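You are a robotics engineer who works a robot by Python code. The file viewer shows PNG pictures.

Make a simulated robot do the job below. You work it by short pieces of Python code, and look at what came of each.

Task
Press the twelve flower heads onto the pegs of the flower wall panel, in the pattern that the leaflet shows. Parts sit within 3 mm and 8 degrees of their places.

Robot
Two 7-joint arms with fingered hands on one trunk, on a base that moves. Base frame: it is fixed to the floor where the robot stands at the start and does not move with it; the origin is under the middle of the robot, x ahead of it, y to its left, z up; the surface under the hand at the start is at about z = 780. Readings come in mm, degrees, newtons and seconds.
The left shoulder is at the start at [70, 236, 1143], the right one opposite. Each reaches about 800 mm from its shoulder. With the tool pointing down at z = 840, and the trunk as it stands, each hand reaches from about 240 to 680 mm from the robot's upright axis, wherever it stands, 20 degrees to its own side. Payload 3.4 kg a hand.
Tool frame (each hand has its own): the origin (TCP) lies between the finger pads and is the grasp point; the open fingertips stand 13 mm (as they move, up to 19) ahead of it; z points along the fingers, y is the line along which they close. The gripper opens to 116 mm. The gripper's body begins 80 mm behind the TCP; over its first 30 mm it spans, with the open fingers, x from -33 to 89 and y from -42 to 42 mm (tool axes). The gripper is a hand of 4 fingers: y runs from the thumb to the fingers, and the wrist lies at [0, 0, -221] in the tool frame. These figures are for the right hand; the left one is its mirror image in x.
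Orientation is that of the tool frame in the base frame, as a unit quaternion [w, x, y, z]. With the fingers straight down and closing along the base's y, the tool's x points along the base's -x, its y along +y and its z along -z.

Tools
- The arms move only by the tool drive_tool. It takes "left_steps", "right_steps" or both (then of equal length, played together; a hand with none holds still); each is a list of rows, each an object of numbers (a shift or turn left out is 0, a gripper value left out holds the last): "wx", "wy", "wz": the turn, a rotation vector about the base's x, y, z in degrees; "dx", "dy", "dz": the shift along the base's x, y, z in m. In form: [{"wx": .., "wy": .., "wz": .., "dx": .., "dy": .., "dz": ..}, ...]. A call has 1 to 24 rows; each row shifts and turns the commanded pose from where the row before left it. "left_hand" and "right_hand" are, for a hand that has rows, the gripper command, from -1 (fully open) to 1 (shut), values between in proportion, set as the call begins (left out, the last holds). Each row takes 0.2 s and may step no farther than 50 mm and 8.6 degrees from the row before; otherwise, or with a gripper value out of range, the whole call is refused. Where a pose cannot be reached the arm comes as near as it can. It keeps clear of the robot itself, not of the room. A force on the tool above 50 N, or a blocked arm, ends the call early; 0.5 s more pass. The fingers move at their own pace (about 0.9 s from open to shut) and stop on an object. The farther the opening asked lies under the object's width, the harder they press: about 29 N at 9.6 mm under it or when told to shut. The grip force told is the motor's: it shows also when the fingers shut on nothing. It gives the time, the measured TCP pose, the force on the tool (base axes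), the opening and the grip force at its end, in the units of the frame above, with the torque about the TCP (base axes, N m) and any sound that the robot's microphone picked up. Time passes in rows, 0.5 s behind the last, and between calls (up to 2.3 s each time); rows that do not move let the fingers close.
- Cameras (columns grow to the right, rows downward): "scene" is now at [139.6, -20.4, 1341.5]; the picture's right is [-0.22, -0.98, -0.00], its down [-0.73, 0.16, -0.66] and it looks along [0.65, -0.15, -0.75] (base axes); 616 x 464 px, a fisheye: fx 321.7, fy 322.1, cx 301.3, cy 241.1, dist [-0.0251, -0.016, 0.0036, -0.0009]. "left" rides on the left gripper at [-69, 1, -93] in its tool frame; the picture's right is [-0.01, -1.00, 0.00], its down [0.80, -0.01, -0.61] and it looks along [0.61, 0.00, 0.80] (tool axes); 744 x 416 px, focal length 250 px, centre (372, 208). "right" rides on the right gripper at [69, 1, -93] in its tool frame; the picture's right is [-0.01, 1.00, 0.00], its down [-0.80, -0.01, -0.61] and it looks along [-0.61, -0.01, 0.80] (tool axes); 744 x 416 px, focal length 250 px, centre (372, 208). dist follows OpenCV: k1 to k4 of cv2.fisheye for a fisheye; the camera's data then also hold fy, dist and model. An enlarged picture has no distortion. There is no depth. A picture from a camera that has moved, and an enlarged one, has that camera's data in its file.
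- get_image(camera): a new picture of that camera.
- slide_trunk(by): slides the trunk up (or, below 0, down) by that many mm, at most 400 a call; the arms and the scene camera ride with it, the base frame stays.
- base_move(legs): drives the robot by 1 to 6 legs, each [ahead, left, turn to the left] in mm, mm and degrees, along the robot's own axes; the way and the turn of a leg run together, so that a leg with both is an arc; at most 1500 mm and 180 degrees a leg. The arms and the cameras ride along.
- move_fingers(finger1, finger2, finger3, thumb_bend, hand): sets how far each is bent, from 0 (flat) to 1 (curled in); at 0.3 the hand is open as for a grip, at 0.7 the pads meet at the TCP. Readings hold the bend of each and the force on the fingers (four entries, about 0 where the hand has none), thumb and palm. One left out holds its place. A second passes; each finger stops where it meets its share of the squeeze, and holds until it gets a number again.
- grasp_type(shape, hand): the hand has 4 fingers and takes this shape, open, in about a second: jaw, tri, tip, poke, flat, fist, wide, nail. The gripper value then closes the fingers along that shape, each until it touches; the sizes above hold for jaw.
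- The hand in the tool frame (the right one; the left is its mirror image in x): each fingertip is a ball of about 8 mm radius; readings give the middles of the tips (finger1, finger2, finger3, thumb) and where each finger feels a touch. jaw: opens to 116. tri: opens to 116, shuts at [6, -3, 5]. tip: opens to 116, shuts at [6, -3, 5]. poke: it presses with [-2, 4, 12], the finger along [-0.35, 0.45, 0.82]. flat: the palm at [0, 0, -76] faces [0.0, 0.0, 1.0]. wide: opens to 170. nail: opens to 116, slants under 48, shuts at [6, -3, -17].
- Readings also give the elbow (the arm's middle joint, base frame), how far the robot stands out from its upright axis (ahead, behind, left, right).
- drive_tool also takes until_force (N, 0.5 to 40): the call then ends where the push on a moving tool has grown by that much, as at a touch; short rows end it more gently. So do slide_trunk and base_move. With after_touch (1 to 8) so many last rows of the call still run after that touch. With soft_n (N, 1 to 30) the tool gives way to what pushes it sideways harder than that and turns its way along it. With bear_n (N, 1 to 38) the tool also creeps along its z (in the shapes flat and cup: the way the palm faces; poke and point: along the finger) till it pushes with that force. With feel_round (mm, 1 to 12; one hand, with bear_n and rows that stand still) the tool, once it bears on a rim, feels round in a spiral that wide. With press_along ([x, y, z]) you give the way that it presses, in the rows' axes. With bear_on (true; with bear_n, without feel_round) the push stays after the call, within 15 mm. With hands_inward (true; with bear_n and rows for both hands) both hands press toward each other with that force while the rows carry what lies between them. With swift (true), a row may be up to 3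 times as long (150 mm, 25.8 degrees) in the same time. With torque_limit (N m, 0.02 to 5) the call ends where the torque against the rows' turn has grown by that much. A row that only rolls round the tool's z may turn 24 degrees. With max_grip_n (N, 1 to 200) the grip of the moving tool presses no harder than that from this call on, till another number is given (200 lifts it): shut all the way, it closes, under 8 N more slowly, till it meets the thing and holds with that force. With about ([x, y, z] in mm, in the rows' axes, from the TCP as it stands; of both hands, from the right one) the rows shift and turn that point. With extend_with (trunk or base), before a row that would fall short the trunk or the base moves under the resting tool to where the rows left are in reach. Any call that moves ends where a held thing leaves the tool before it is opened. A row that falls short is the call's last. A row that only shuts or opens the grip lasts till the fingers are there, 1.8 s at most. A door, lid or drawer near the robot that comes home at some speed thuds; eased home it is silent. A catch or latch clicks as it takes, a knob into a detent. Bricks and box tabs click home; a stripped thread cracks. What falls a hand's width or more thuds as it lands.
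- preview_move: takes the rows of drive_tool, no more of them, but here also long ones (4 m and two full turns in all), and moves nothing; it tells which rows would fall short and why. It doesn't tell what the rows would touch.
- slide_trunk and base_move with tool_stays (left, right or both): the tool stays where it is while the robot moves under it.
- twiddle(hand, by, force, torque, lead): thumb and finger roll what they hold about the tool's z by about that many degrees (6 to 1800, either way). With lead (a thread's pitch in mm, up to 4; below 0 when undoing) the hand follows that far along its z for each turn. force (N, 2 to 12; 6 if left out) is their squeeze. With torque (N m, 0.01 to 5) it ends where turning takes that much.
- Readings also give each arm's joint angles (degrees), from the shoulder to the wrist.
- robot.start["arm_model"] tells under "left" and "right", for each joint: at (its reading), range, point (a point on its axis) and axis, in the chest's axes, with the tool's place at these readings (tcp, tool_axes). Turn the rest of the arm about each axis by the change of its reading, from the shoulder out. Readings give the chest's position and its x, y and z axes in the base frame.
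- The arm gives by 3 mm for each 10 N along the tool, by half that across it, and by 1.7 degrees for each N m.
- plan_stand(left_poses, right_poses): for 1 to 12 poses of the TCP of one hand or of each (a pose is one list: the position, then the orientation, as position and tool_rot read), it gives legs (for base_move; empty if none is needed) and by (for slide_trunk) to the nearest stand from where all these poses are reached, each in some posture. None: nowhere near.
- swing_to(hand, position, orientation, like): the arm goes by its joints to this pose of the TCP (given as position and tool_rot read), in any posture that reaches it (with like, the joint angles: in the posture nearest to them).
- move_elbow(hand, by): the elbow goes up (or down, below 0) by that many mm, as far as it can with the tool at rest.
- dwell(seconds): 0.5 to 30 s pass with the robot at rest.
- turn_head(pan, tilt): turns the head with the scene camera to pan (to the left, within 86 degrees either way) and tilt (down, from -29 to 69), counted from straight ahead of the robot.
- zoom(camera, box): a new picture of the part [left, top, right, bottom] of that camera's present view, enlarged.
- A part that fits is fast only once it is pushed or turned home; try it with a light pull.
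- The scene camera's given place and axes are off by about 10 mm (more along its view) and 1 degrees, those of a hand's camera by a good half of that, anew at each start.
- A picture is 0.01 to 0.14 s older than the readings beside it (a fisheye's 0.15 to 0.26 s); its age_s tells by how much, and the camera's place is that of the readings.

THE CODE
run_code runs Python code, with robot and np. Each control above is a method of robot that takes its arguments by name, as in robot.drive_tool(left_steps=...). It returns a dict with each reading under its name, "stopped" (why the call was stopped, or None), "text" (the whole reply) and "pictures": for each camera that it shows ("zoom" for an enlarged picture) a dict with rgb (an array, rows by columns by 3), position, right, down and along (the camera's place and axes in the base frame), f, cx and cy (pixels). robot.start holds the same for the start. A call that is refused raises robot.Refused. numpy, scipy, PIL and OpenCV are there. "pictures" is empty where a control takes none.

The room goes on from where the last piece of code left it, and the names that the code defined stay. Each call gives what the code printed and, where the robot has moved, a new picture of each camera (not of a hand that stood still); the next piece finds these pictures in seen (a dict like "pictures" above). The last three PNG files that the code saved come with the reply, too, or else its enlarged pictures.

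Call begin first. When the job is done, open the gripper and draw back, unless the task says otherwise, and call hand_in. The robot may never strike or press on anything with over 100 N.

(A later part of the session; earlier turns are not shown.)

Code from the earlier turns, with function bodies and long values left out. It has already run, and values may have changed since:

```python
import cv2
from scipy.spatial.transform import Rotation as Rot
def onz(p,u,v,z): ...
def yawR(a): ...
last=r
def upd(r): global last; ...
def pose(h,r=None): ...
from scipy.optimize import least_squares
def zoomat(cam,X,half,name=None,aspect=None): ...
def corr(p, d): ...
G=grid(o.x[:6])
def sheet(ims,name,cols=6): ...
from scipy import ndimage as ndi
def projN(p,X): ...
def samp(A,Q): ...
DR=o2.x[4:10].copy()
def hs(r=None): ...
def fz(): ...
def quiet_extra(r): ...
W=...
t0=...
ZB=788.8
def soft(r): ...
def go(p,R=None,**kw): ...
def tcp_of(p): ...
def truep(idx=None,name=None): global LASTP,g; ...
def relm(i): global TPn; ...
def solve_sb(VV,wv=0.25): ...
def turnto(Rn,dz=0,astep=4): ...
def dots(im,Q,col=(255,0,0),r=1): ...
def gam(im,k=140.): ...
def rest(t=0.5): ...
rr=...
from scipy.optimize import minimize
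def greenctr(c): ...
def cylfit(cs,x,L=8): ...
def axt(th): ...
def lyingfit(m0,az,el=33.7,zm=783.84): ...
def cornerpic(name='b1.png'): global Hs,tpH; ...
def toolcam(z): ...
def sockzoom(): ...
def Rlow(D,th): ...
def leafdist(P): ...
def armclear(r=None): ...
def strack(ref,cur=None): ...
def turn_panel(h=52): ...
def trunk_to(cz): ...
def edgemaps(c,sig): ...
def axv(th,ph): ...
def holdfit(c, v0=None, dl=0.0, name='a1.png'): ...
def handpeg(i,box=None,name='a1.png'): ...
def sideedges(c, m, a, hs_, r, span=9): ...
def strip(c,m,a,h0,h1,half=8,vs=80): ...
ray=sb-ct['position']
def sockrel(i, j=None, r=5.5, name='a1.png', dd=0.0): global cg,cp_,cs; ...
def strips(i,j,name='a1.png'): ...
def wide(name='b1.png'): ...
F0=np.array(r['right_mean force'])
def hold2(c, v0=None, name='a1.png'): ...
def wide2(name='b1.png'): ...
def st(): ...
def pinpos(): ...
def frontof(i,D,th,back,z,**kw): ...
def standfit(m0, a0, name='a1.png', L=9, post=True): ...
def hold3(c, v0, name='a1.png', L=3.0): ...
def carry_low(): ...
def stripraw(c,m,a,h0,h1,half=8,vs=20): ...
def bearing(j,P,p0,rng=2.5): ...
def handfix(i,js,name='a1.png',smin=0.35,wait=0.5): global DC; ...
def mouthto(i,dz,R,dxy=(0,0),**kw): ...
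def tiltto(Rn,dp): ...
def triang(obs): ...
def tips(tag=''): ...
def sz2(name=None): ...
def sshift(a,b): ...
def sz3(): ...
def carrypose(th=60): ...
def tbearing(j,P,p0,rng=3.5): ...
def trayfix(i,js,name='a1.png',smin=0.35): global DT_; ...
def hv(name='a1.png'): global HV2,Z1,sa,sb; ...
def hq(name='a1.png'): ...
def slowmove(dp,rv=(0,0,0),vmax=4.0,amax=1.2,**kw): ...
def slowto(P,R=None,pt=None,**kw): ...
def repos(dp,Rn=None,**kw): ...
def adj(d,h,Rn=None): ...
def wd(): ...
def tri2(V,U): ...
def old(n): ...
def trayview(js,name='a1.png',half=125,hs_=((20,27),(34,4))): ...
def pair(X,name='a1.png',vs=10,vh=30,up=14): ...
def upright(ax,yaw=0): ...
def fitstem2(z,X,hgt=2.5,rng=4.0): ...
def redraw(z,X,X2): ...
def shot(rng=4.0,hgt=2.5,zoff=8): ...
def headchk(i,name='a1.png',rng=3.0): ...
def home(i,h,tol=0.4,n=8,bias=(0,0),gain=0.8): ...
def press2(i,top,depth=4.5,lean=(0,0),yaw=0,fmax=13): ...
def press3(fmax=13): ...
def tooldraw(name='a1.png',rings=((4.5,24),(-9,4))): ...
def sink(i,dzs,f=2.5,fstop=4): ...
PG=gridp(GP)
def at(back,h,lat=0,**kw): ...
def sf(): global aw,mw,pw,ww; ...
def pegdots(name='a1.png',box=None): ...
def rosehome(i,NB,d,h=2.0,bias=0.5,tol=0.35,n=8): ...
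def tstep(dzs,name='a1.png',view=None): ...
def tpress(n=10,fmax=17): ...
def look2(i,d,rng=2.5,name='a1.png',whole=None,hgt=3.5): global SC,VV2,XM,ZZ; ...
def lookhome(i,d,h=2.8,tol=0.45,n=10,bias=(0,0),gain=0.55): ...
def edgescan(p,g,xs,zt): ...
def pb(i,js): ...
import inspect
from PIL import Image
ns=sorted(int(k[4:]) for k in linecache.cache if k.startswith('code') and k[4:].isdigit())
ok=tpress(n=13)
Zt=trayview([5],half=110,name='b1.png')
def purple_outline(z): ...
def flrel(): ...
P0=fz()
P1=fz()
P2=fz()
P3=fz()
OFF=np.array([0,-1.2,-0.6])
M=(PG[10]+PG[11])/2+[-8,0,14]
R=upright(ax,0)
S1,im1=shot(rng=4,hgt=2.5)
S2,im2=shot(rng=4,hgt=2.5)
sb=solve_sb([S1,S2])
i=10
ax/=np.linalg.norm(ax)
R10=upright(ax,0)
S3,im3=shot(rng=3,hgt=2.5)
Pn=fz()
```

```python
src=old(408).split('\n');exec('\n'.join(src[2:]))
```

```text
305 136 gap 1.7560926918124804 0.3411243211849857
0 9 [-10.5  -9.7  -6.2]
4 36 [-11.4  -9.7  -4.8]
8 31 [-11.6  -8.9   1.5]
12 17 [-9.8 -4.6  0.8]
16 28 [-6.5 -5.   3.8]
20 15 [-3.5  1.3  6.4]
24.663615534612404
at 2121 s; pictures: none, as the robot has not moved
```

```python
CT=toolcam(Pn)
K=ok&(np.abs(gap-np.median(gap[ok]))<0.6);Fk=F0[K];Xk=Xt[K]
# put the points exactly on P0's rays in the tool frame
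M0=np.array([0.15,0.15,24.66]);A0=np.array([0,0,1.])
def trackpose(P,v0,ref=None):
    Nn=nrm(P['rgb']);v=np.array(v0,float)
    for it in range(3):
        T=lambda v,X:Rot.from_rotvec(v[3:],degrees=True).apply(X)+v[:3]
        G0=projN(CT,T(v,Xk))-.5
        # warp the reference by a smooth map so that patches look alike
        Aff=cv2.estimateAffine2D(Fk.astype(np.float32),G0.astype(np.float32),method=cv2.LMEDS)[0];Wn=cv2.warpAffine(N0,Aff,(744,416),flags=cv2.INTER_CUBIC);Fw=Fk@Aff[:,:2].T+Aff[:,2]
        G,o=lk(Wn,Nn,Fw,G0 if it else None,win=21)
        r=least_squares(lambda v:(projN(CT,T(v,Xk[o]))-.5-G[o]).ravel(),v,loss='cauchy',f_scale=0.7);v=r.x
    e=np.linalg.norm(r.fun.reshape(-1,2),axis=1);m=T(v,M0);a=Rot.from_rotvec(v[3:],degrees=True).apply(A0)
    print('n',o.sum(),'med %.2f'%np.median(e),'v',v.round(2),'mouth',m.round(2),'axis',a.round(3));return v,m,a
v=np.zeros(6)
for P in (P0,P1,P2,P3,Pn): v,m,a=trackpose(P,v)
print(sb,ax)
```

```text
n 130 med 0.00 v [ 0. -0. -0.  0. -0.  0.] mouth [ 0.15  0.15 24.66] axis [-0. -0.  1.]
n 119 med 0.46 v [-0.75 -0.06 -1.23  1.46  0.28 -3.26] mouth [-0.49 -0.55 23.42] axis [ 0.   -0.03  1.  ]
n 118 med 0.47 v [-0.74 -0.06 -1.27  1.49  0.27 -3.25] mouth [-0.48 -0.57 23.38] axis [ 0.   -0.03  1.  ]
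n 84 med 0.64 v [-1.12 -0.44 -1.99  1.78  0.   -4.23] mouth [-0.99 -1.07 22.67] axis [-0.   -0.03  1.  ]
n 54 med 1.52 v [-1.93 -0.62 -3.88  6.18  5.59 -6.12] mouth [ 0.48 -3.26 20.52] axis [ 0.09 -0.11  0.99]
[ 0.09 -2.3  22.71] [ 0.04 -0.11  0.99]
at 2121 s; pictures: none, as the robot has not moved
```

```python
def track2(Pr,vr,P,v0,win=15,show=None):
    T=lambda v,X:Rot.from_rotvec(v[3:],degrees=True).apply(X)+v[:3]
    Nr=nrm(Pr['rgb']);Nn=nrm(P['rgb']);Fr=projN(CT,T(vr,Xk))-.5;v=np.array(v0,float)
    for it in range(5):
        G0=projN(CT,T(v,Xk))-.5;Aff=cv2.estimateAffine2D(Fr.astype(np.float32),G0.astype(np.float32),ransacReprojThreshold=20)[0];Wn=cv2.warpAffine(Nr,Aff,(744,416),flags=cv2.INTER_CUBIC);Fw=Fr@Aff[:,:2].T+Aff[:,2]
        G=[];o=[]
        for f,g_ in zip(Fw,G0):
            t_=cv2.getRectSubPix(Wn.astype(np.float32),(win,win),tuple(map(float,f)));s_=cv2.getRectSubPix(Nn.astype(np.float32),(win+12,win+12),tuple(map(float,g_)));c_=cv2.matchTemplate(s_,t_,cv2.TM_CCOEFF_NORMED);c4=cv2.resize(c_,None,fx=5,fy=5,interpolation=cv2.INTER_CUBIC);k=np.unravel_index(c4.argmax(),c4.shape);G.append(g_+(np.array(k[::-1])+.5)/5-6.5);o.append(c4.max()>0.65)
        G=np.array(G);o=np.array(o)
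        r=least_squares(lambda v:(projN(CT,T(v,Xk[o]))-.5-G[o]).ravel(),v,loss='cauchy',f_scale=0.8);v=r.x
    e=np.linalg.norm(r.fun.reshape(-1,2),axis=1);m=T(v,M0);a=Rot.from_rotvec(v[3:],degrees=True).apply(A0)
    print('n',o.sum(),'med %.2f'%np.median(e),'v',v.round(2),'mouth',m.round(2),'axis',a.round(3))
    if show:
        im=cv2.resize(gam(P['rgb'],130.),None,fx=2,fy=2);dots(im,2*(G[o]+.5),(255,0,0),2);dots(im,2*projN(CT,T(v,Xk[o])),(0,255,255),1);Image.fromarray(im).save(show)
    return v,m,a
vn=v.copy();v3,_,_=track2(P0,np.zeros(6),P3,[-1.12,-.44,-2,1.8,0,-4.2])
va,ma,aa=track2(P0,np.zeros(6),Pn,vn,win=21);vb,mb,ab=track2(P3,v3,Pn,vn,win=21,show='a1.png')
vc,mc,ac=track2(P3,v3,Pn,[-1.5,-.6,-3.3,6,2,-6],win=15)
```

```text
n 119 med 0.80 v [-1.02 -0.46 -2.03  1.7   0.37 -4.27] mouth [-0.73 -1.06 22.63] axis [ 0.01 -0.03  1.  ]
n 95 med 1.80 v [-1.87 -0.55 -4.    5.77  5.27 -6.31] mouth [ 0.42 -3.01 20.43] axis [ 0.09 -0.1   0.99]
n 95 med 1.55 v [-1.96 -0.59 -3.96  6.01  4.88 -6.1 ] mouth [ 0.16 -3.15 20.47] axis [ 0.08 -0.11  0.99]
n 105 med 1.69 v [-1.63 -0.57 -4.26  5.76  5.13 -6.38] mouth [ 0.59 -3.02 20.18] axis [ 0.08 -0.1   0.99]
at 2121 s; pictures: a1.png
```

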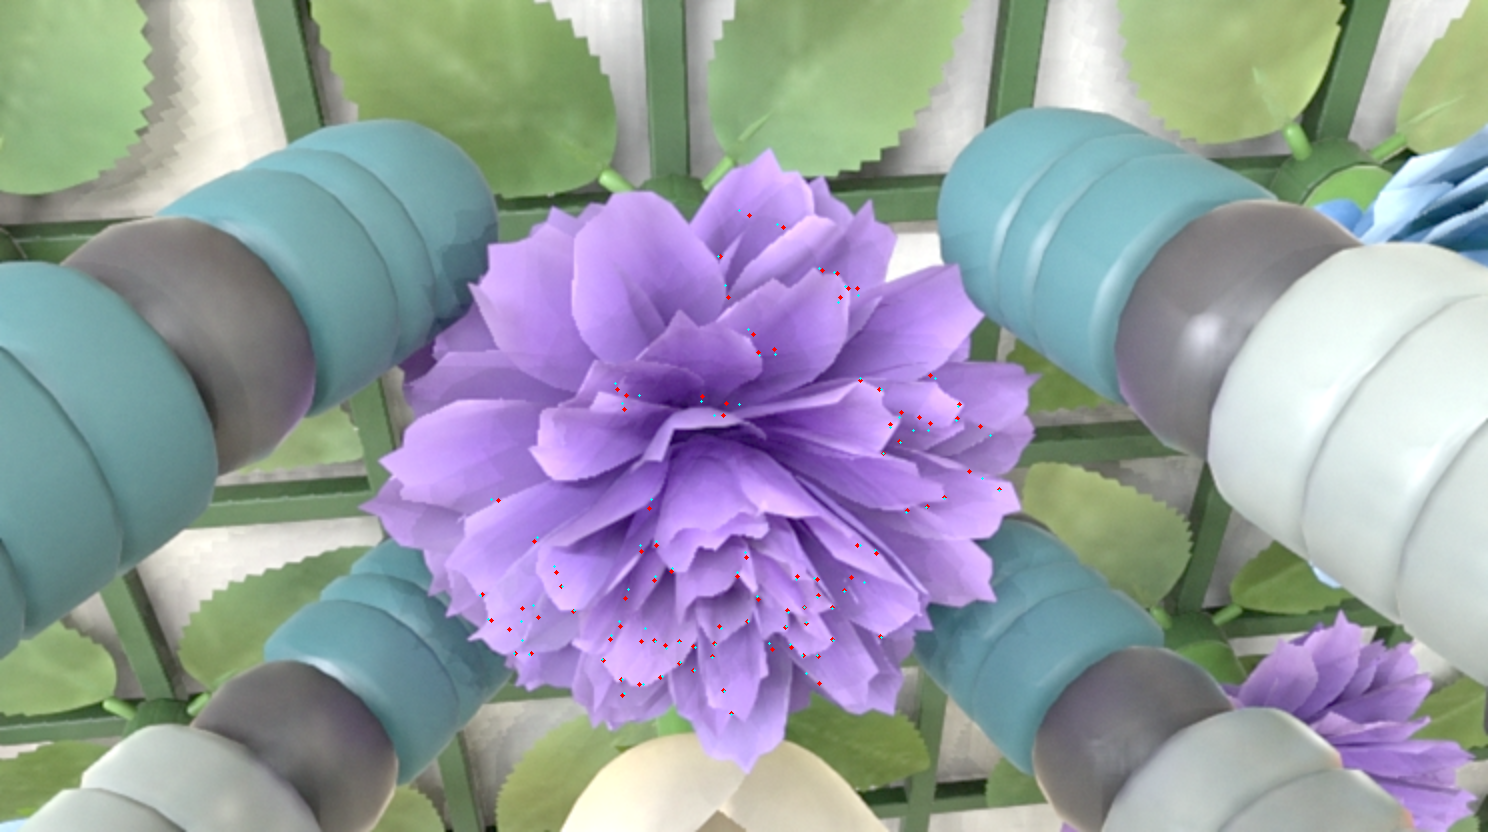

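```python
sb=np.array([0.6,-3.1,21.3])
def relpose(Pr,P):
    Nr=nrm(Pr['rgb']);Nn=nrm(P['rgb']);T=lambda v,X:Rot.from_rotvec(v[3:],degrees=True).apply(X)+v[:3]
    X=T(vb,Xk);F=projN(CT,X)-.5;G,o=lk(Nr,Nn,F)
    r=least_squares(lambda v:(projN(CT,T(v,X[o]))-.5-G[o]).ravel(),np.zeros(6),loss='cauchy',f_scale=0.5);print('   head moved in grip',r.x.round(2),'mouth',(T(r.x,sb)-sb).round(2),o.sum());return T(r.x,sb)-sb,r.x
for dz in (-4.2,-1.2,-1.2,-1.2):
    r=upd(robot.slide_trunk(by=dz));rest();d=relm(i);print(dz,last['right_mean force'],last['right_finger forces'],quiet_extra(r));dm,vv=relpose(Pn,fz())
    if last['right_mean force'][2]>2.5 or np.linalg.norm(dm)>0.7:break
d=headchk(i)
```

```text
bars off [ 0.6  -2.1   0.01] score 0.66 n 167
   mouth rel tip [ 0.  -1.   0.7]
-4.2 [0.19, -0.08, -0.13] [3.6, 2.6, 4.6, 0.0, 1.6, 0.1] []
   head moved in grip [ 0.01  0.01 -0.01 -0.01  0.01 -0.02] mouth [ 0.01  0.01 -0.01] 125
bars off [ 0.22 -1.59 -1.13] score 0.63 n 162
   mouth rel tip [ 0.36 -0.71 -0.28]
-1.2 [0.2, 0.22, -0.33] [3.5, 2.6, 4.7, 0.1, 1.6, 0.1] []
   head moved in grip [ 0.    0.01 -0.01 -0.01  0.01 -0.02] mouth [ 0.01  0.01 -0.01] 125
bars off [ 0.32 -3.29 -0.47] score 0.63 n 159
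   mouth rel tip [ 0.04 -0.87 -1.48]
-1.2 [-0.02, 0.11, 0.18] [0.1, 0.1, 0.2, 0.1, 0.0, 0.0] []
   head moved in grip [0. 0. 0. 0. 0. 0.] mouth [0. 0. 0.] 0
bars off [ 0.56 -2.37 -1.29] score 0.63 n 154
   mouth rel tip [-0.27 -1.08 -2.27]
-1.2 [-0.05, 0.25, 0.19] [0.0, 0.0, 0.1, 0.0, 0.0, 0.0] []
   head moved in grip [-0.21 -0.17 -0.21 -2.91 -1.97 -2.8 ] mouth [-1.07  0.91 -0.07] 10
bars off [ 0.44 -2.34 -1.28] score 0.62 n 154
   mouth rel tip [-0.26 -1.11 -2.3 ]
   scene shift [ 6.7 -0.4] n 1 of 1 sd [0. 0.]
head score 0.28 err (right,up) [2.99 3.01]
at 2128 s; pictures: scene, right, left, a1.png
```

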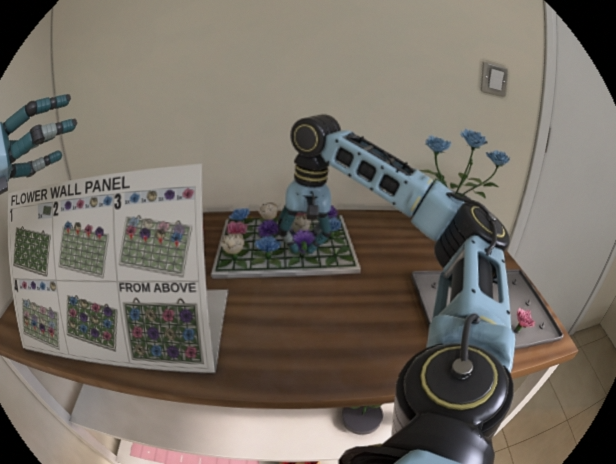

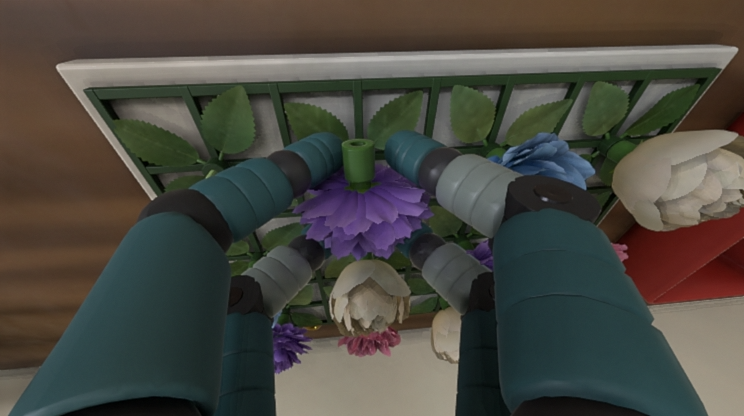

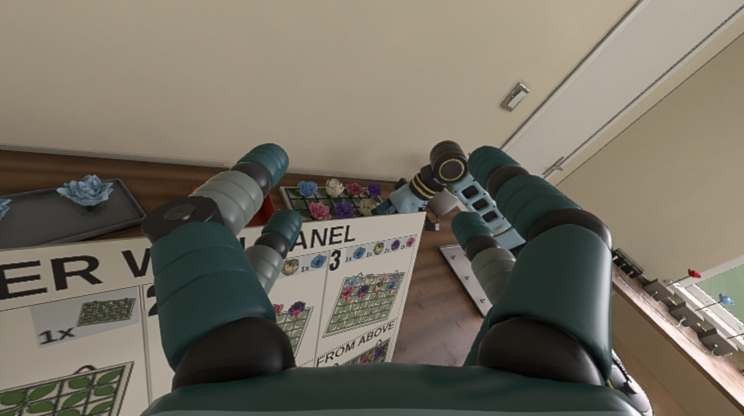

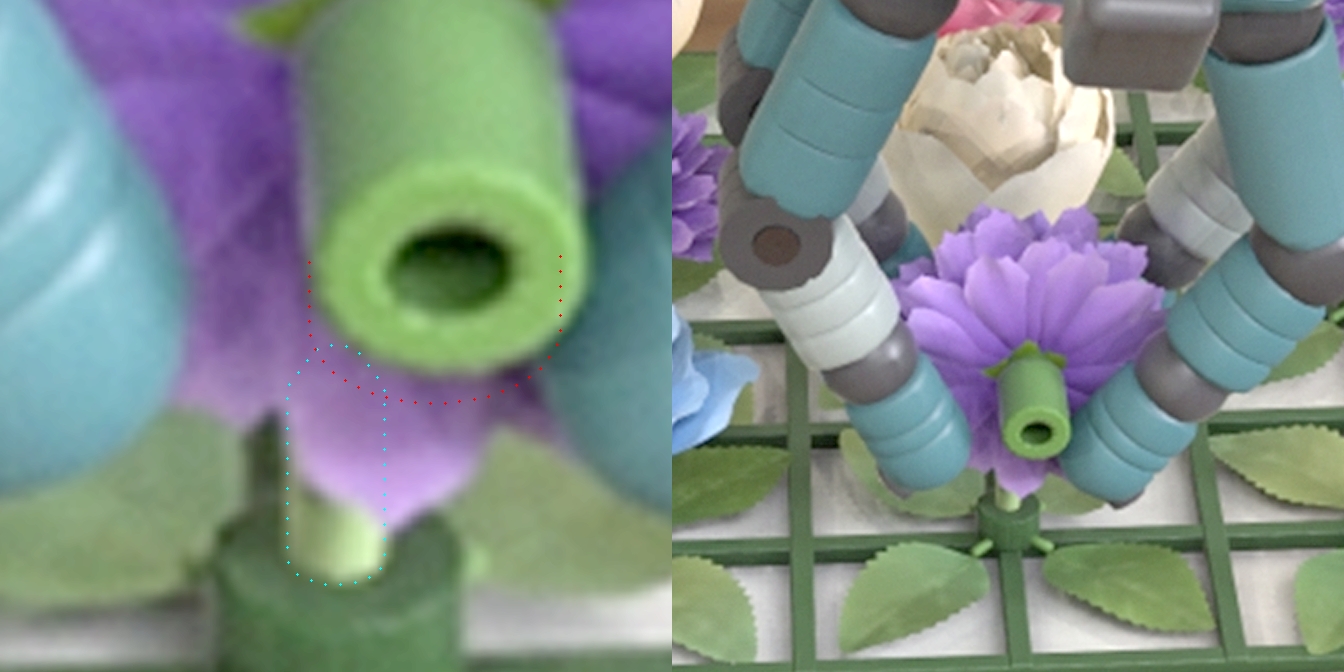

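```python
hs();print(pose('right')[0],last['right_mean force'])
z=fz();Image.fromarray(cv2.resize(gam(z['rgb'],140.),None,fx=2,fy=2)).save('a1.png')
p,R=pose('right');zs=zoomat('scene',p+[0,0,-5],30,'b1.png')
print(ns[0],ns[:5],len(ns))
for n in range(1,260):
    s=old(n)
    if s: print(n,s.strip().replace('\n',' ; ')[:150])
```

```text
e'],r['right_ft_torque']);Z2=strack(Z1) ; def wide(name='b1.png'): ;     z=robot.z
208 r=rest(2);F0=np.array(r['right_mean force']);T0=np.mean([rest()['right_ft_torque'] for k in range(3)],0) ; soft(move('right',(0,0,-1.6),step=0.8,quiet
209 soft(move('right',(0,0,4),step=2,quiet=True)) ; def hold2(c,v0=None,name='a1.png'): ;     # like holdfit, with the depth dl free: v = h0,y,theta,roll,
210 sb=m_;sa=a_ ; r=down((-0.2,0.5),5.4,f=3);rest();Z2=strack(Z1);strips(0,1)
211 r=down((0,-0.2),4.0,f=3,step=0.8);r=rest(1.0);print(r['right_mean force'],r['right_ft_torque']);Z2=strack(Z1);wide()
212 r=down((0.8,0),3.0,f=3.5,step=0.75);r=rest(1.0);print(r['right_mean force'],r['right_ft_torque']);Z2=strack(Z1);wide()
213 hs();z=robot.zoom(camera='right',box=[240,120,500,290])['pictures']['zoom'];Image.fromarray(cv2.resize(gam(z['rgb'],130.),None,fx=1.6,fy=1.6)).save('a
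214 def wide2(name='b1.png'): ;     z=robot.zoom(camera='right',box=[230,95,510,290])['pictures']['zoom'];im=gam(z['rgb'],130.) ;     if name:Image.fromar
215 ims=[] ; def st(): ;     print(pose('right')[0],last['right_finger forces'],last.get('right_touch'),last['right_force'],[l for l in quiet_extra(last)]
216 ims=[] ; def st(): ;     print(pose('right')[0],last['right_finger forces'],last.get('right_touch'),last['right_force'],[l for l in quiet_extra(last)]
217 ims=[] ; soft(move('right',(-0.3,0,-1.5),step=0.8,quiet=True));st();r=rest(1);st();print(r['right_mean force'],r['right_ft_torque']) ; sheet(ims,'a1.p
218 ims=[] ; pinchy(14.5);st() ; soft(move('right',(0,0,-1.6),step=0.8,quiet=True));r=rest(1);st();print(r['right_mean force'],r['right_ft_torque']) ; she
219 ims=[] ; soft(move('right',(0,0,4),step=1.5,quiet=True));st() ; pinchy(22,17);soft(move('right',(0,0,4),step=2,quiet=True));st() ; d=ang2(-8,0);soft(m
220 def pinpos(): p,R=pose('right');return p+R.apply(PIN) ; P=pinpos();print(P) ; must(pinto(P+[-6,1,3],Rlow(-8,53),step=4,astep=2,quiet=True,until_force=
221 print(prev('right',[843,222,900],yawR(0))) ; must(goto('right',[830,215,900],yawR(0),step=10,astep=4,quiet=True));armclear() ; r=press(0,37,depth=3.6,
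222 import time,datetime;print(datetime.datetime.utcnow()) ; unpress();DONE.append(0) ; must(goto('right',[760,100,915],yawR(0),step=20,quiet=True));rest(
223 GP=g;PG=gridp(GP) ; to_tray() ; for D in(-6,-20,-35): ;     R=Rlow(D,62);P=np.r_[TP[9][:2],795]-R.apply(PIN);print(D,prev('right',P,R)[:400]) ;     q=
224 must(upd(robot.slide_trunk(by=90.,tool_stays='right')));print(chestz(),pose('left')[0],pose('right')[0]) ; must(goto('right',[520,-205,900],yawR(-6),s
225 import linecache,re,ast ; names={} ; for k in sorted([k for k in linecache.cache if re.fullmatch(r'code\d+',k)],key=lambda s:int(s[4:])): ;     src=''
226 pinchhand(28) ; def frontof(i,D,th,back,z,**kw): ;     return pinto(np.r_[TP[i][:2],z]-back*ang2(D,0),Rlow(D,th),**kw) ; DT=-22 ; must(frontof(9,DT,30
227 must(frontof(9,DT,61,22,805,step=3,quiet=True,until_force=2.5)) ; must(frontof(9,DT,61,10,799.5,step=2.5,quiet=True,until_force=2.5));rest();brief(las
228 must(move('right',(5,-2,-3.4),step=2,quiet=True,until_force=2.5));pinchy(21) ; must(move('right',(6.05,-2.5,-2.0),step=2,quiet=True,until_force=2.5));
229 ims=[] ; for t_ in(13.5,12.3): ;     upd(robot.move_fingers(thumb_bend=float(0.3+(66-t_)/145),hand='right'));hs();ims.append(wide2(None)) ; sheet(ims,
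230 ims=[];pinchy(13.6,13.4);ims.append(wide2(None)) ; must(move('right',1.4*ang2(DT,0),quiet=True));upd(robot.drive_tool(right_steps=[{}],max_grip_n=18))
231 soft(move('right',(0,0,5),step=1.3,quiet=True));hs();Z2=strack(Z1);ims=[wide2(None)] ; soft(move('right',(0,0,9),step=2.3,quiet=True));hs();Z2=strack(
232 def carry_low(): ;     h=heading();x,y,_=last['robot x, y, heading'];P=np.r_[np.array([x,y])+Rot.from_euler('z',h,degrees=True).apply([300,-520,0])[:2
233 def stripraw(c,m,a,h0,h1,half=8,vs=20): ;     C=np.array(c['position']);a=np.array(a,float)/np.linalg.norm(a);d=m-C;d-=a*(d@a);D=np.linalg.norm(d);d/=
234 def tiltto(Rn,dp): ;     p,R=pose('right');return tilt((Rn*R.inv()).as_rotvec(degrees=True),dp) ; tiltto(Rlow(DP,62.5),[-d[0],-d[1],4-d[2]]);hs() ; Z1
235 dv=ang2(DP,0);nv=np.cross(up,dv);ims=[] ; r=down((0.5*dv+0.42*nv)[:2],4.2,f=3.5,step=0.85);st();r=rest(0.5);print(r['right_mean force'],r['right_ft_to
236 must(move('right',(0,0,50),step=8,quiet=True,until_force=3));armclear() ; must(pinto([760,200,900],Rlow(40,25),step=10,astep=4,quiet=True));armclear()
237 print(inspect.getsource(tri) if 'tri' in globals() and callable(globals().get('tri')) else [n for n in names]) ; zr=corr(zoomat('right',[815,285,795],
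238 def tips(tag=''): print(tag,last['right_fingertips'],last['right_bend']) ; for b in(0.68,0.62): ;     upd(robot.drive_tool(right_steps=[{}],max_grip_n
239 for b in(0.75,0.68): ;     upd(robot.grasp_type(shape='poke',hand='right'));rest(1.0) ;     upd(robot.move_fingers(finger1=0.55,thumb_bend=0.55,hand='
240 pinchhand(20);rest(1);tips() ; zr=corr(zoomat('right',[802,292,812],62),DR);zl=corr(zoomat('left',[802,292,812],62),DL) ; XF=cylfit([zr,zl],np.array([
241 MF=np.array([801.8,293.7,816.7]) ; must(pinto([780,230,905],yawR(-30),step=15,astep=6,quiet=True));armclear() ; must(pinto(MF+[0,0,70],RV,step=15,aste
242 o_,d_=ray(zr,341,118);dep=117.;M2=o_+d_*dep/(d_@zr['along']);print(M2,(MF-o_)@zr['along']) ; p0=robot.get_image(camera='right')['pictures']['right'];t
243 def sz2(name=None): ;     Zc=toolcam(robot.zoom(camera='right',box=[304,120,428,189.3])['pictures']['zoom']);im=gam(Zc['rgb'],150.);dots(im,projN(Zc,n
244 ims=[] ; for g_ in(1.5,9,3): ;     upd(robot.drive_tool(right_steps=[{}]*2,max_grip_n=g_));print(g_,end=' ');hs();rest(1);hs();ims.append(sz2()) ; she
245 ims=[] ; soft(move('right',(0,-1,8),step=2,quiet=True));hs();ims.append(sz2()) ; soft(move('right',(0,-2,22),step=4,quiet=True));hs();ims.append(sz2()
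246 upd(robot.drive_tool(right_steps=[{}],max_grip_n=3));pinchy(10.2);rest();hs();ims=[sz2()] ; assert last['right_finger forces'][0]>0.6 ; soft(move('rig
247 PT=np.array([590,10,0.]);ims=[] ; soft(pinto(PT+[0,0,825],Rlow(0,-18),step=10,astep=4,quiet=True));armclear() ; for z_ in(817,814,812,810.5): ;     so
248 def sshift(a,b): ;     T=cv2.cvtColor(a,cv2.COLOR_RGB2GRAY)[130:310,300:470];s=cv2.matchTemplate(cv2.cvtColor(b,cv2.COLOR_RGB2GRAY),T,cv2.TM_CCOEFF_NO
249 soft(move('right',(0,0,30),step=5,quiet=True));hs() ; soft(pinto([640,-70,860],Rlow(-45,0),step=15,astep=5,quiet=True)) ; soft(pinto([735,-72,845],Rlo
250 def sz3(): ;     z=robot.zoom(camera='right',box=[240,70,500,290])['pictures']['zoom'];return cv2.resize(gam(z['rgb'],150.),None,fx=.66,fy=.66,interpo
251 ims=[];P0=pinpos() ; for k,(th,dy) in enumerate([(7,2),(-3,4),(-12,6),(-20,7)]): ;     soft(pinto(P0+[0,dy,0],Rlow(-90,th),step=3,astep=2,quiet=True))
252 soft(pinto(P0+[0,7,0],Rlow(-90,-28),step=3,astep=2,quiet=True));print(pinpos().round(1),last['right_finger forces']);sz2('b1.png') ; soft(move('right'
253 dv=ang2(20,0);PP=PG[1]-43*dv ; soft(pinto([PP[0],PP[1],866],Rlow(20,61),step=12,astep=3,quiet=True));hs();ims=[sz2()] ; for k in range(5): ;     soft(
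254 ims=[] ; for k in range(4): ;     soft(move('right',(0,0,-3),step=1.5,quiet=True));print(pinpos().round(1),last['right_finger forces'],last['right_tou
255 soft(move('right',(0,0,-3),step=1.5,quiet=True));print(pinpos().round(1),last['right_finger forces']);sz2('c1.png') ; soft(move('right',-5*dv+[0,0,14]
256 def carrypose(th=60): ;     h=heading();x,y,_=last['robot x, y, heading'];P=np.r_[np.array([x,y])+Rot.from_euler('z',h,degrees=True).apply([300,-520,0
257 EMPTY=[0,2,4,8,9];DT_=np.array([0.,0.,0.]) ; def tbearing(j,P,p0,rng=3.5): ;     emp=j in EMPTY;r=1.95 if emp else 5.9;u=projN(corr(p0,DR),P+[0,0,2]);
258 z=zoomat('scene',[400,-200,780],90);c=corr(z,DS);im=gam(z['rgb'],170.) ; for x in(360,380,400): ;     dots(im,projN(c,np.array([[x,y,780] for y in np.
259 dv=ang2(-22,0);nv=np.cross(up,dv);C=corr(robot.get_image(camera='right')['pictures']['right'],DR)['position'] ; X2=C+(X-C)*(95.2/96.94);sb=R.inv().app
at 2128 s; pictures: a1.png, b1.png
```

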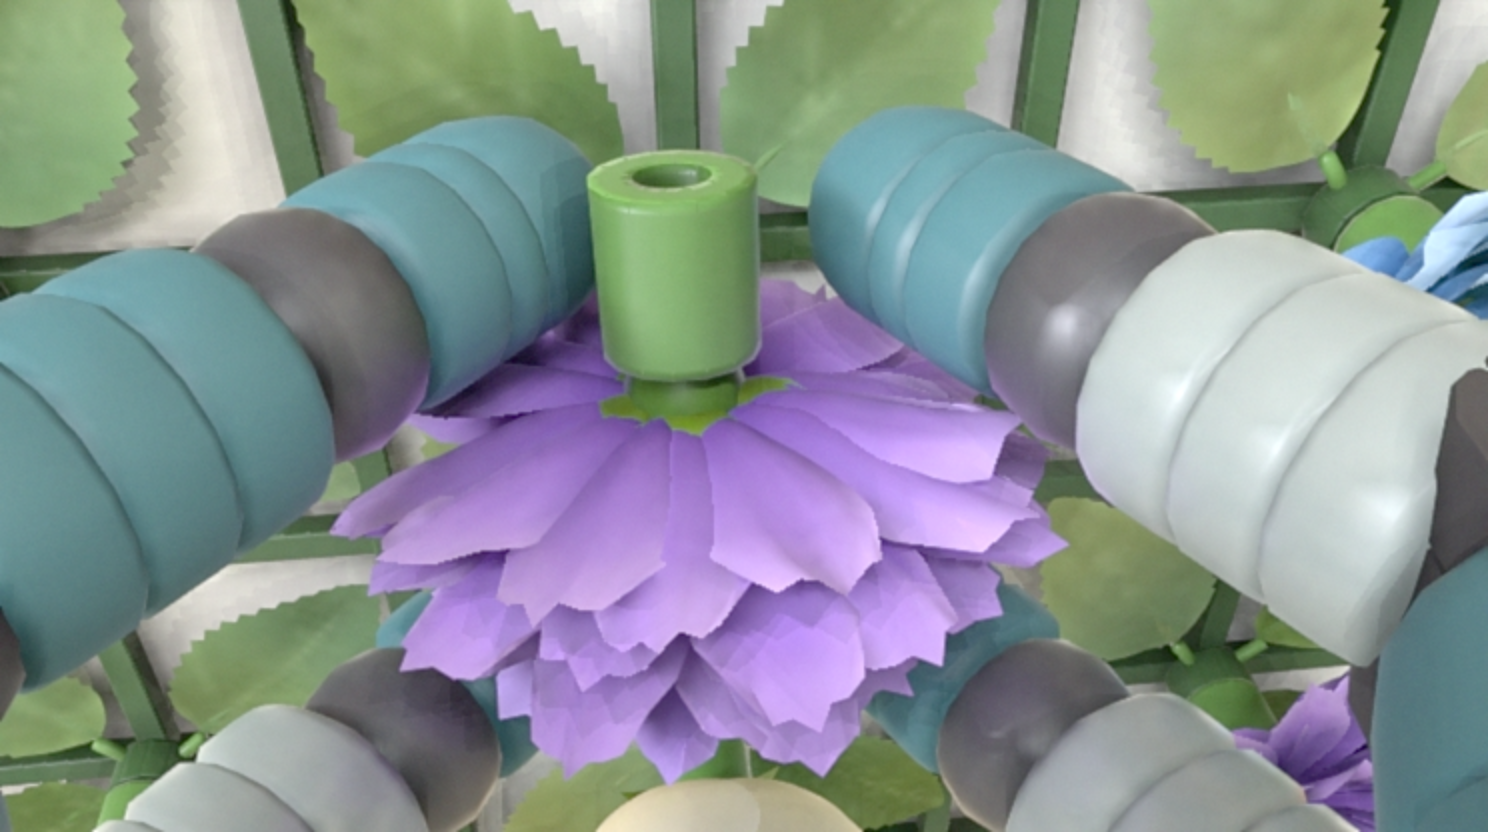

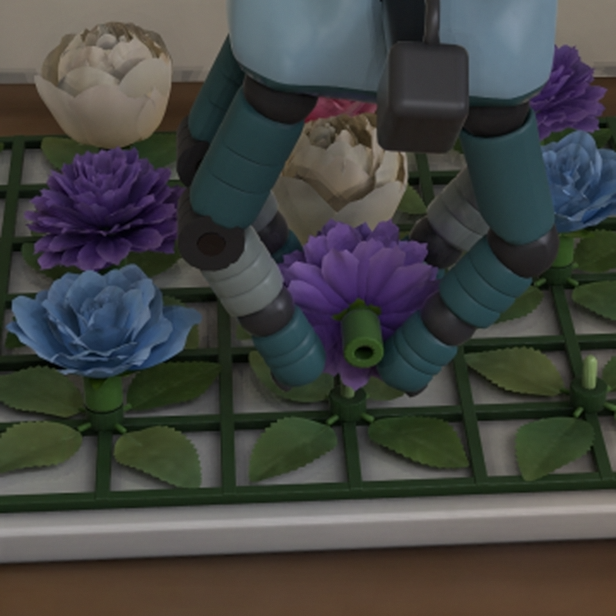

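```python
hs();print(pose('right')[0],last['right_mean force'],last['right_bend'],(pose('right')[1]*yawR(0).inv()).as_rotvec(degrees=True))
```

```text
w 14.2 g 0.1 ff [0.1, 0.0, 0.1, 0.0, 0.1, 0.0] tips [[18.6, 15.4, 4.8], [-19.2, 15.4, 3.9], [-19.7, -14.9, 3.8], [18.3, -15.0, 5.4]] touch None
[699.8  82.1 832.3] [-0.14, 0.12, 0.38] [0.65, 0.65, 0.65, 0.65] [ 6.08 -2.87 -0.11]
at 2128 s; pictures: none, as the robot has not moved
```

```python
def fy(front=None,rear=None,f=None):
    b=lambda y:float(0.3+(66-y)/145);kw={}
    if front is not None: a=np.ones(2)*front;kw.update(finger1=b(a[0]),thumb_bend=b(a[1]))
    if rear is not None: a=np.ones(2)*rear;kw.update(finger2=b(a[0]),finger3=b(a[1]))
    r=upd(robot.move_fingers(hand='right',**kw));hs();return r
def dz_(): return toolcam(robot.zoom(camera='right',box=[296,115,436,193.3])['pictures']['zoom'])
def dfit(v0,name='a1.png',show=True):
    # dahlia socket (both rims and flanks) in the tool frame: v = mouth xyz, theta, roll
    c=dz_();ci=np.linspace(0,2*np.pi,60,endpoint=False)
    def pts(v):
        m=v[:3];a=axv(v[3],v[4]);e=c['position']-m;e1=np.cross(a,e);e1/=np.linalg.norm(e1);e2=np.cross(e1,a);P=[];T=[]
        ring=lambda h,r,k:(m+h*a+r*(np.cos(k)[:,None]*e1+np.sin(k)[:,None]*e2),-np.sin(k)[:,None]*e1+np.cos(k)[:,None]*e2)
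        vis=(e@a)<-3
        for h,r,k in [(0,5.15,ci[33:58] if vis else ci[3:28]),(LS,5.4,ci[4:27])]+([(0,2.55,ci[::2])] if vis else []):
            p,t=ring(h,r,k);P.append(p);T.append(t)
        for s in(-1,1):
            hh=np.linspace(1,LS-1,22);P.append(m+hh[:,None]*a+s*5.5*e1);T.append(np.tile(a,(22,1)))
        P=np.vstack(P);T=np.vstack(T);Q=projN(c,P);D=projN(c,P+0.1*T)-Q;D/=np.linalg.norm(D,axis=1)[:,None];return Q,np.c_[D[:,1],-D[:,0]]
    def sc(v,G):
        Q,N=pts(v);q=Q[None]-.5;d=samp(G[0],q)*N[None,:,0,None]+samp(G[1],q)*N[None,:,1,None];return np.tanh(np.linalg.norm(d,axis=-1)/0.7).mean()
    v=np.array(v0,float)
    for sig in (8,4,2,1.2):
        G=edgemaps(c,sig);o=minimize(lambda u:-sc(u,G),v,method='Nelder-Mead',options=dict(initial_simplex=v+np.vstack([np.zeros(5),np.diag([.5,.3,.5,2,2])])*sig/3,xatol=.01,fatol=1e-4,maxiter=1500));v=o.x
    im=gam(c['rgb'],140.);dots(im,pts(v)[0])
    if name:Image.fromarray(cv2.resize(im,None,fx=1.5,fy=1.5)).save(name)
    m=v[:3];a=axv(v[3],v[4]);s=(np.array([18.7,0,4.6])-m)@a;off=m+s*a-np.array([18.7,0,4.6])
    print('socket',v.round(2),'score %.2f'%-o.fun,'| pinch h %.1f'%s,'axis off the pinch',off.round(2));return v,im
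LS=13.0
print(axv(85,0))
DV,_=dfit([27,-2,-4,88,0],name='b1.png')
upd(robot.drive_tool(right_steps=[{}],max_grip_n=3))
fy(13.5,13.5);fy(12,11.5);rest()
DV,_=dfit(DV);z=zoomat('scene',pose('right')[0]+[0,0,-5],30,'c1.png')
```

```text
[-1.    0.   -0.09]
socket [23.98 -2.2   0.28 86.6   0.07] score 0.61 | pinch h 5.0 axis off the pinch [ 0.27 -2.2  -4.62]
w 13.3 g 0.4 ff [0.1, 0.1, 0.1, 0.0, 0.0, 0.0] tips [[18.6, 14.4, 5.4], [-19.0, 14.1, 4.3], [-18.2, -14.5, 5.2], [18.2, -13.1, 5.3]] touch None
w 10.0 g 0.4 ff [0.1, 0.1, 0.4, 0.0, 0.2, 0.0] tips [[19.7, 12.9, 5.0], [-18.3, 12.9, 3.8], [-19.3, -14.2, 5.1], [18.6, -12.4, 5.6]] touch [None, None, [-13.3, -10.9, 0.4], None]
socket [23.6  -0.08 -1.4  88.64 -1.74] score 0.61 | pinch h 4.8 axis off the pinch [ 0.15 -0.22 -6.11]
at 2131 s; pictures: scene, right, b1.png, a1.png, c1.png
```

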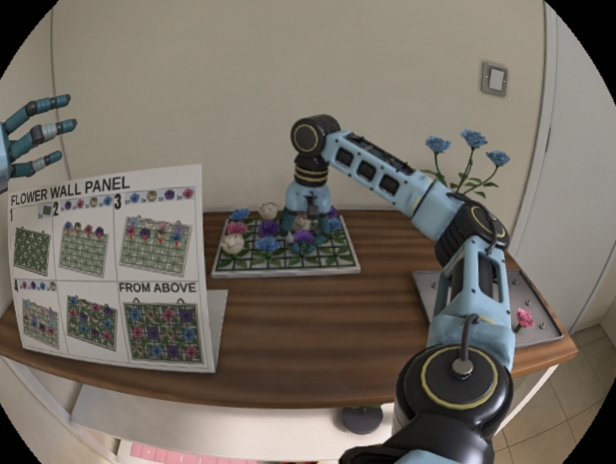

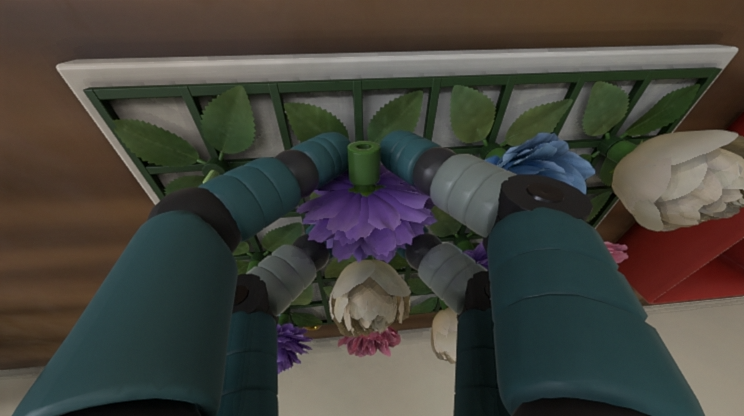

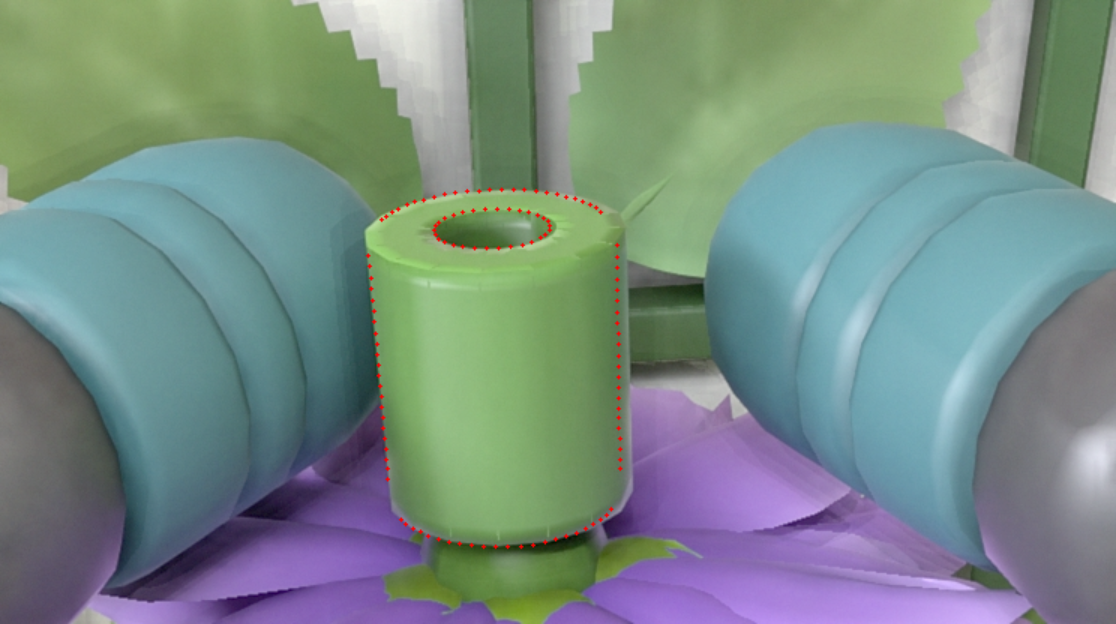

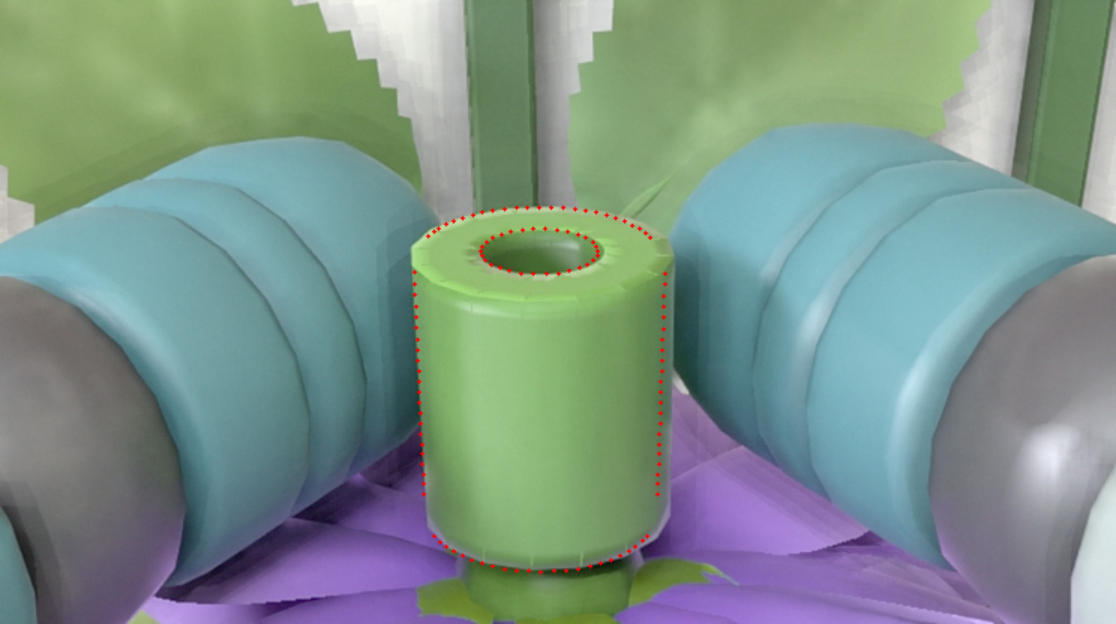

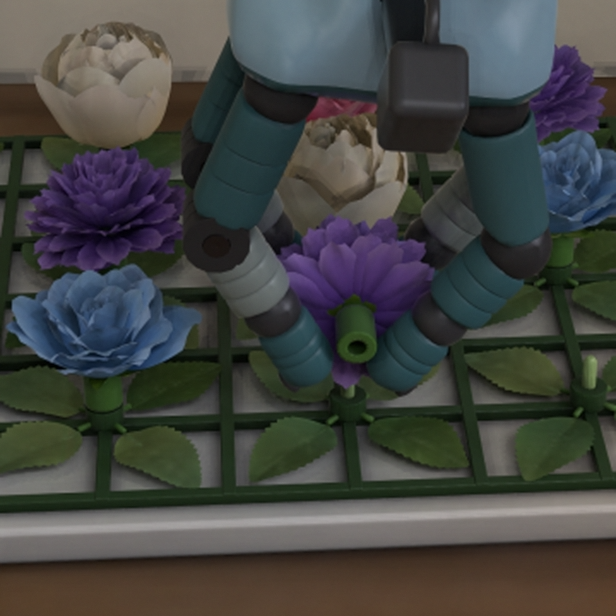

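```python
soft(upd(robot.slide_trunk(by=4.)));hs();DV,_=dfit(DV,name=None)
soft(upd(robot.slide_trunk(by=26.)));hs();DV,_=dfit(DV,name=None)
slowto([610,40,858],yawR(0),pt=np.zeros(3),vmax=5);hs();DV,_=dfit(DV);armclear()
z=zoomat('scene',pose('right')[0]+[0,0,-5],30,'c1.png')
```

```text
w 9.7 g 0.4 ff [0.4, 0.3, 0.5, 0.0, 0.1, 0.0] tips [[19.7, 12.9, 5.0], [-18.3, 12.9, 3.8], [-19.3, -12.5, 5.3], [18.6, -12.4, 5.6]] touch [[10.7, 20.5, -12.4], None, [-12.8, -11.1, -0.4], None]
socket [23.67  0.05 -1.84 89.15 -1.43] score 0.61 | pinch h 4.9 axis off the pinch [ 0.1  -0.07 -6.52]
w 9.6 g 0.2 ff [0.3, 0.2, 0.5, 0.1, 0.2, 0.0] tips [[19.0, 11.7, 4.6], [-18.3, 12.9, 3.8], [-19.3, -12.5, 5.3], [18.6, -12.4, 5.6]] touch [None, None, [-13.0, -11.4, -1.1], None]
socket [23.56  0.03 -1.75 89.36 -1.5 ] score 0.62 | pinch h 4.8 axis off the pinch [ 0.07 -0.09 -6.41]
w 9.5 g 0.6 ff [0.3, 0.3, 0.5, 0.1, 0.3, 0.1] tips [[19.0, 11.7, 4.6], [-19.3, 12.9, 4.5], [-18.9, -14.1, 4.9], [18.6, -12.4, 5.6]] touch [None, [-13.1, 8.1, 3.6], [-12.8, -10.3, 0.6], None]
socket [23.82  0.17 -2.66 89.58 -1.22] score 0.65 | pinch h 5.1 axis off the pinch [ 0.05  0.06 -7.29]
   elbow [ 453.2 -199.1  969.2] wrist [ 609.   41. 1079.] forearm-leaflet 185 joints [77.9, 100.9, -54.9, 109.7, 100.1, -110.8, -26.6]
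at 2140 s; pictures: scene, right, left, a1.png, c1.png
```

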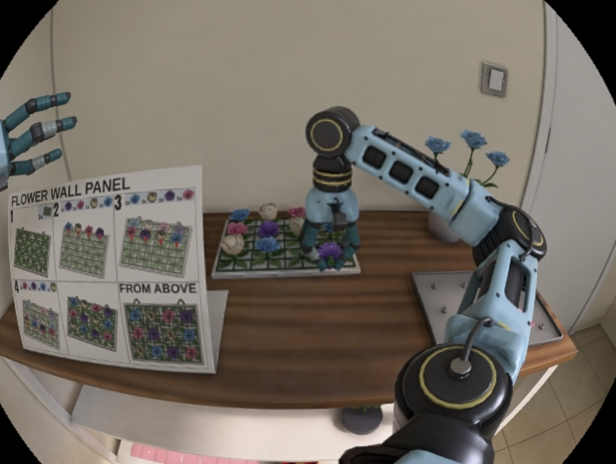

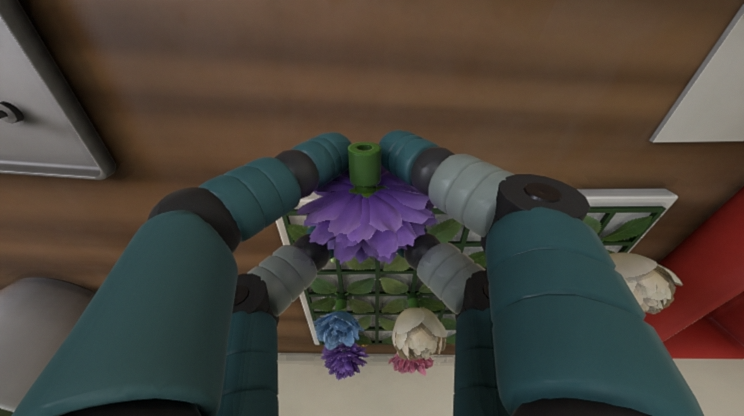

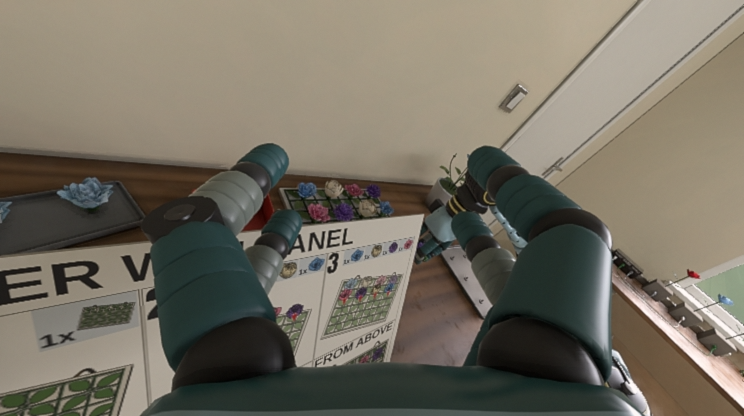

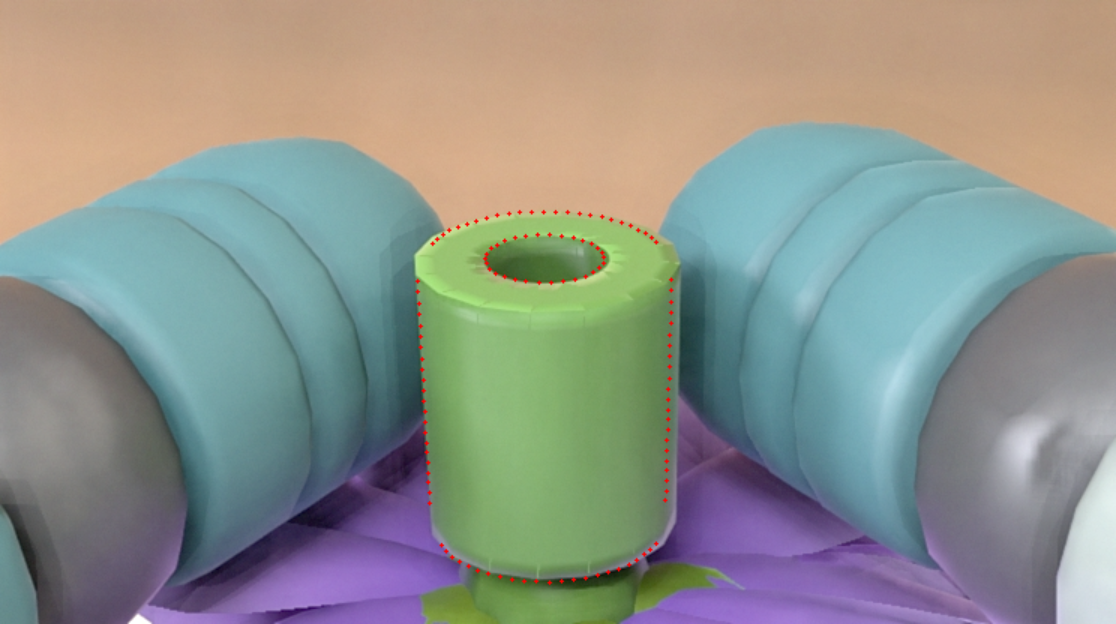

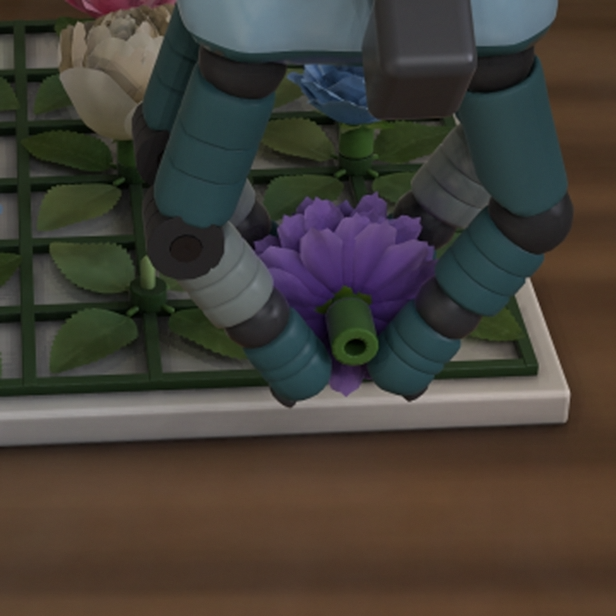

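```python
slowto([605,40,808],yawR(0),pt=np.zeros(3),vmax=4);hs();DV,_=dfit(DV,name=None);armclear()
for k in range(9):
    v0=DV.copy();r=upd(robot.slide_trunk(by=-1.5));rest();DV,im=dfit(DV,name=None);print(tcp_of(robot.get_image(camera='right')['pictures']['right'])[0].round(1),last['right_mean force'],last['right_finger forces'])
    u0=projN(CT,v0[:3]);u1=projN(CT,DV[:3])
    if np.linalg.norm(u1-u0)>1.5 or last['right_mean force'][2]>1:break
DV,_=dfit(DV);z=zoomat('scene',pose('right')[0]+[0,0,-5],30,'c1.png')
```

```text
w 9.5 g 0.6 ff [0.4, 0.4, 0.5, 0.1, 0.3, 0.1] tips [[19.0, 11.7, 4.6], [-19.3, 12.9, 4.5], [-18.9, -14.1, 4.9], [18.6, -12.4, 5.6]] touch [None, [-12.5, 8.2, 4.1], [-13.6, -8.9, -0.3], None]
socket [23.71  0.16 -2.47 90.13 -1.55] score 0.62 | pinch h 5.0 axis off the pinch [-0.02  0.02 -7.06]
   elbow [ 436.2 -211.2  969.1] wrist [ 605.   39. 1031.] forearm-leaflet 181 joints [76.6, 105.3, -62.9, 114.3, 99.1, -101.1, -27.7]
socket [23.7   0.16 -2.45 90.14 -1.63] score 0.62 | pinch h 5.0 axis off the pinch [-0.02  0.02 -7.03]
[605.8  40.  805.9] [-0.12, 0.15, -0.03] [0.4, 0.3, 0.5, 0.0, 0.3, 0.0]
socket [23.69  0.15 -2.43 90.11 -1.49] score 0.62 | pinch h 5.0 axis off the pinch [-0.01  0.02 -7.03]
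[605.9  39.6 805. ] [-0.32, 0.21, -0.35] [0.2, 0.3, 0.6, 0.0, 0.3, 0.1]
socket [23.68  0.16 -2.41 90.09 -1.6 ] score 0.61 | pinch h 5.0 axis off the pinch [-0.01  0.02 -7.  ]
[604.7  38.4 803.4] [0.22, -0.15, 0.24] [0.4, 0.2, 0.5, 0.1, 0.3, 0.0]
socket [23.7   0.16 -2.45 90.15 -1.56] score 0.61 | pinch h 5.0 axis off the pinch [-0.02  0.02 -7.04]
[605.2  38.1 801.7] [0.04, 0.0, -0.11] [0.3, 0.3, 0.5, 0.1, 0.3, 0.0]
socket [23.7   0.16 -2.45 90.04 -1.56] score 0.61 | pinch h 5.0 axis off the pinch [-0.01  0.03 -7.05]
[605.7  39.5 800.7] [-0.05, -0.04, -0.21] [0.2, 0.4, 0.4, 0.0, 0.3, 0.0]
socket [23.91  0.63 -3.69 91.66 -2.06] score 0.62 | pinch h 5.5 axis off the pinch [-0.25  0.43 -8.14]
[604.   38.9 798.8] [-0.43, -0.04, 0.14] [0.2, 0.2, 0.4, 0.1, 0.0, 0.0]
socket [23.86  0.62 -3.59 91.61 -2.05] score 0.62 | pinch h 5.4 axis off the pinch [-0.24  0.42 -8.04]
at 2152 s; pictures: scene, right, left, a1.png, c1.png
```

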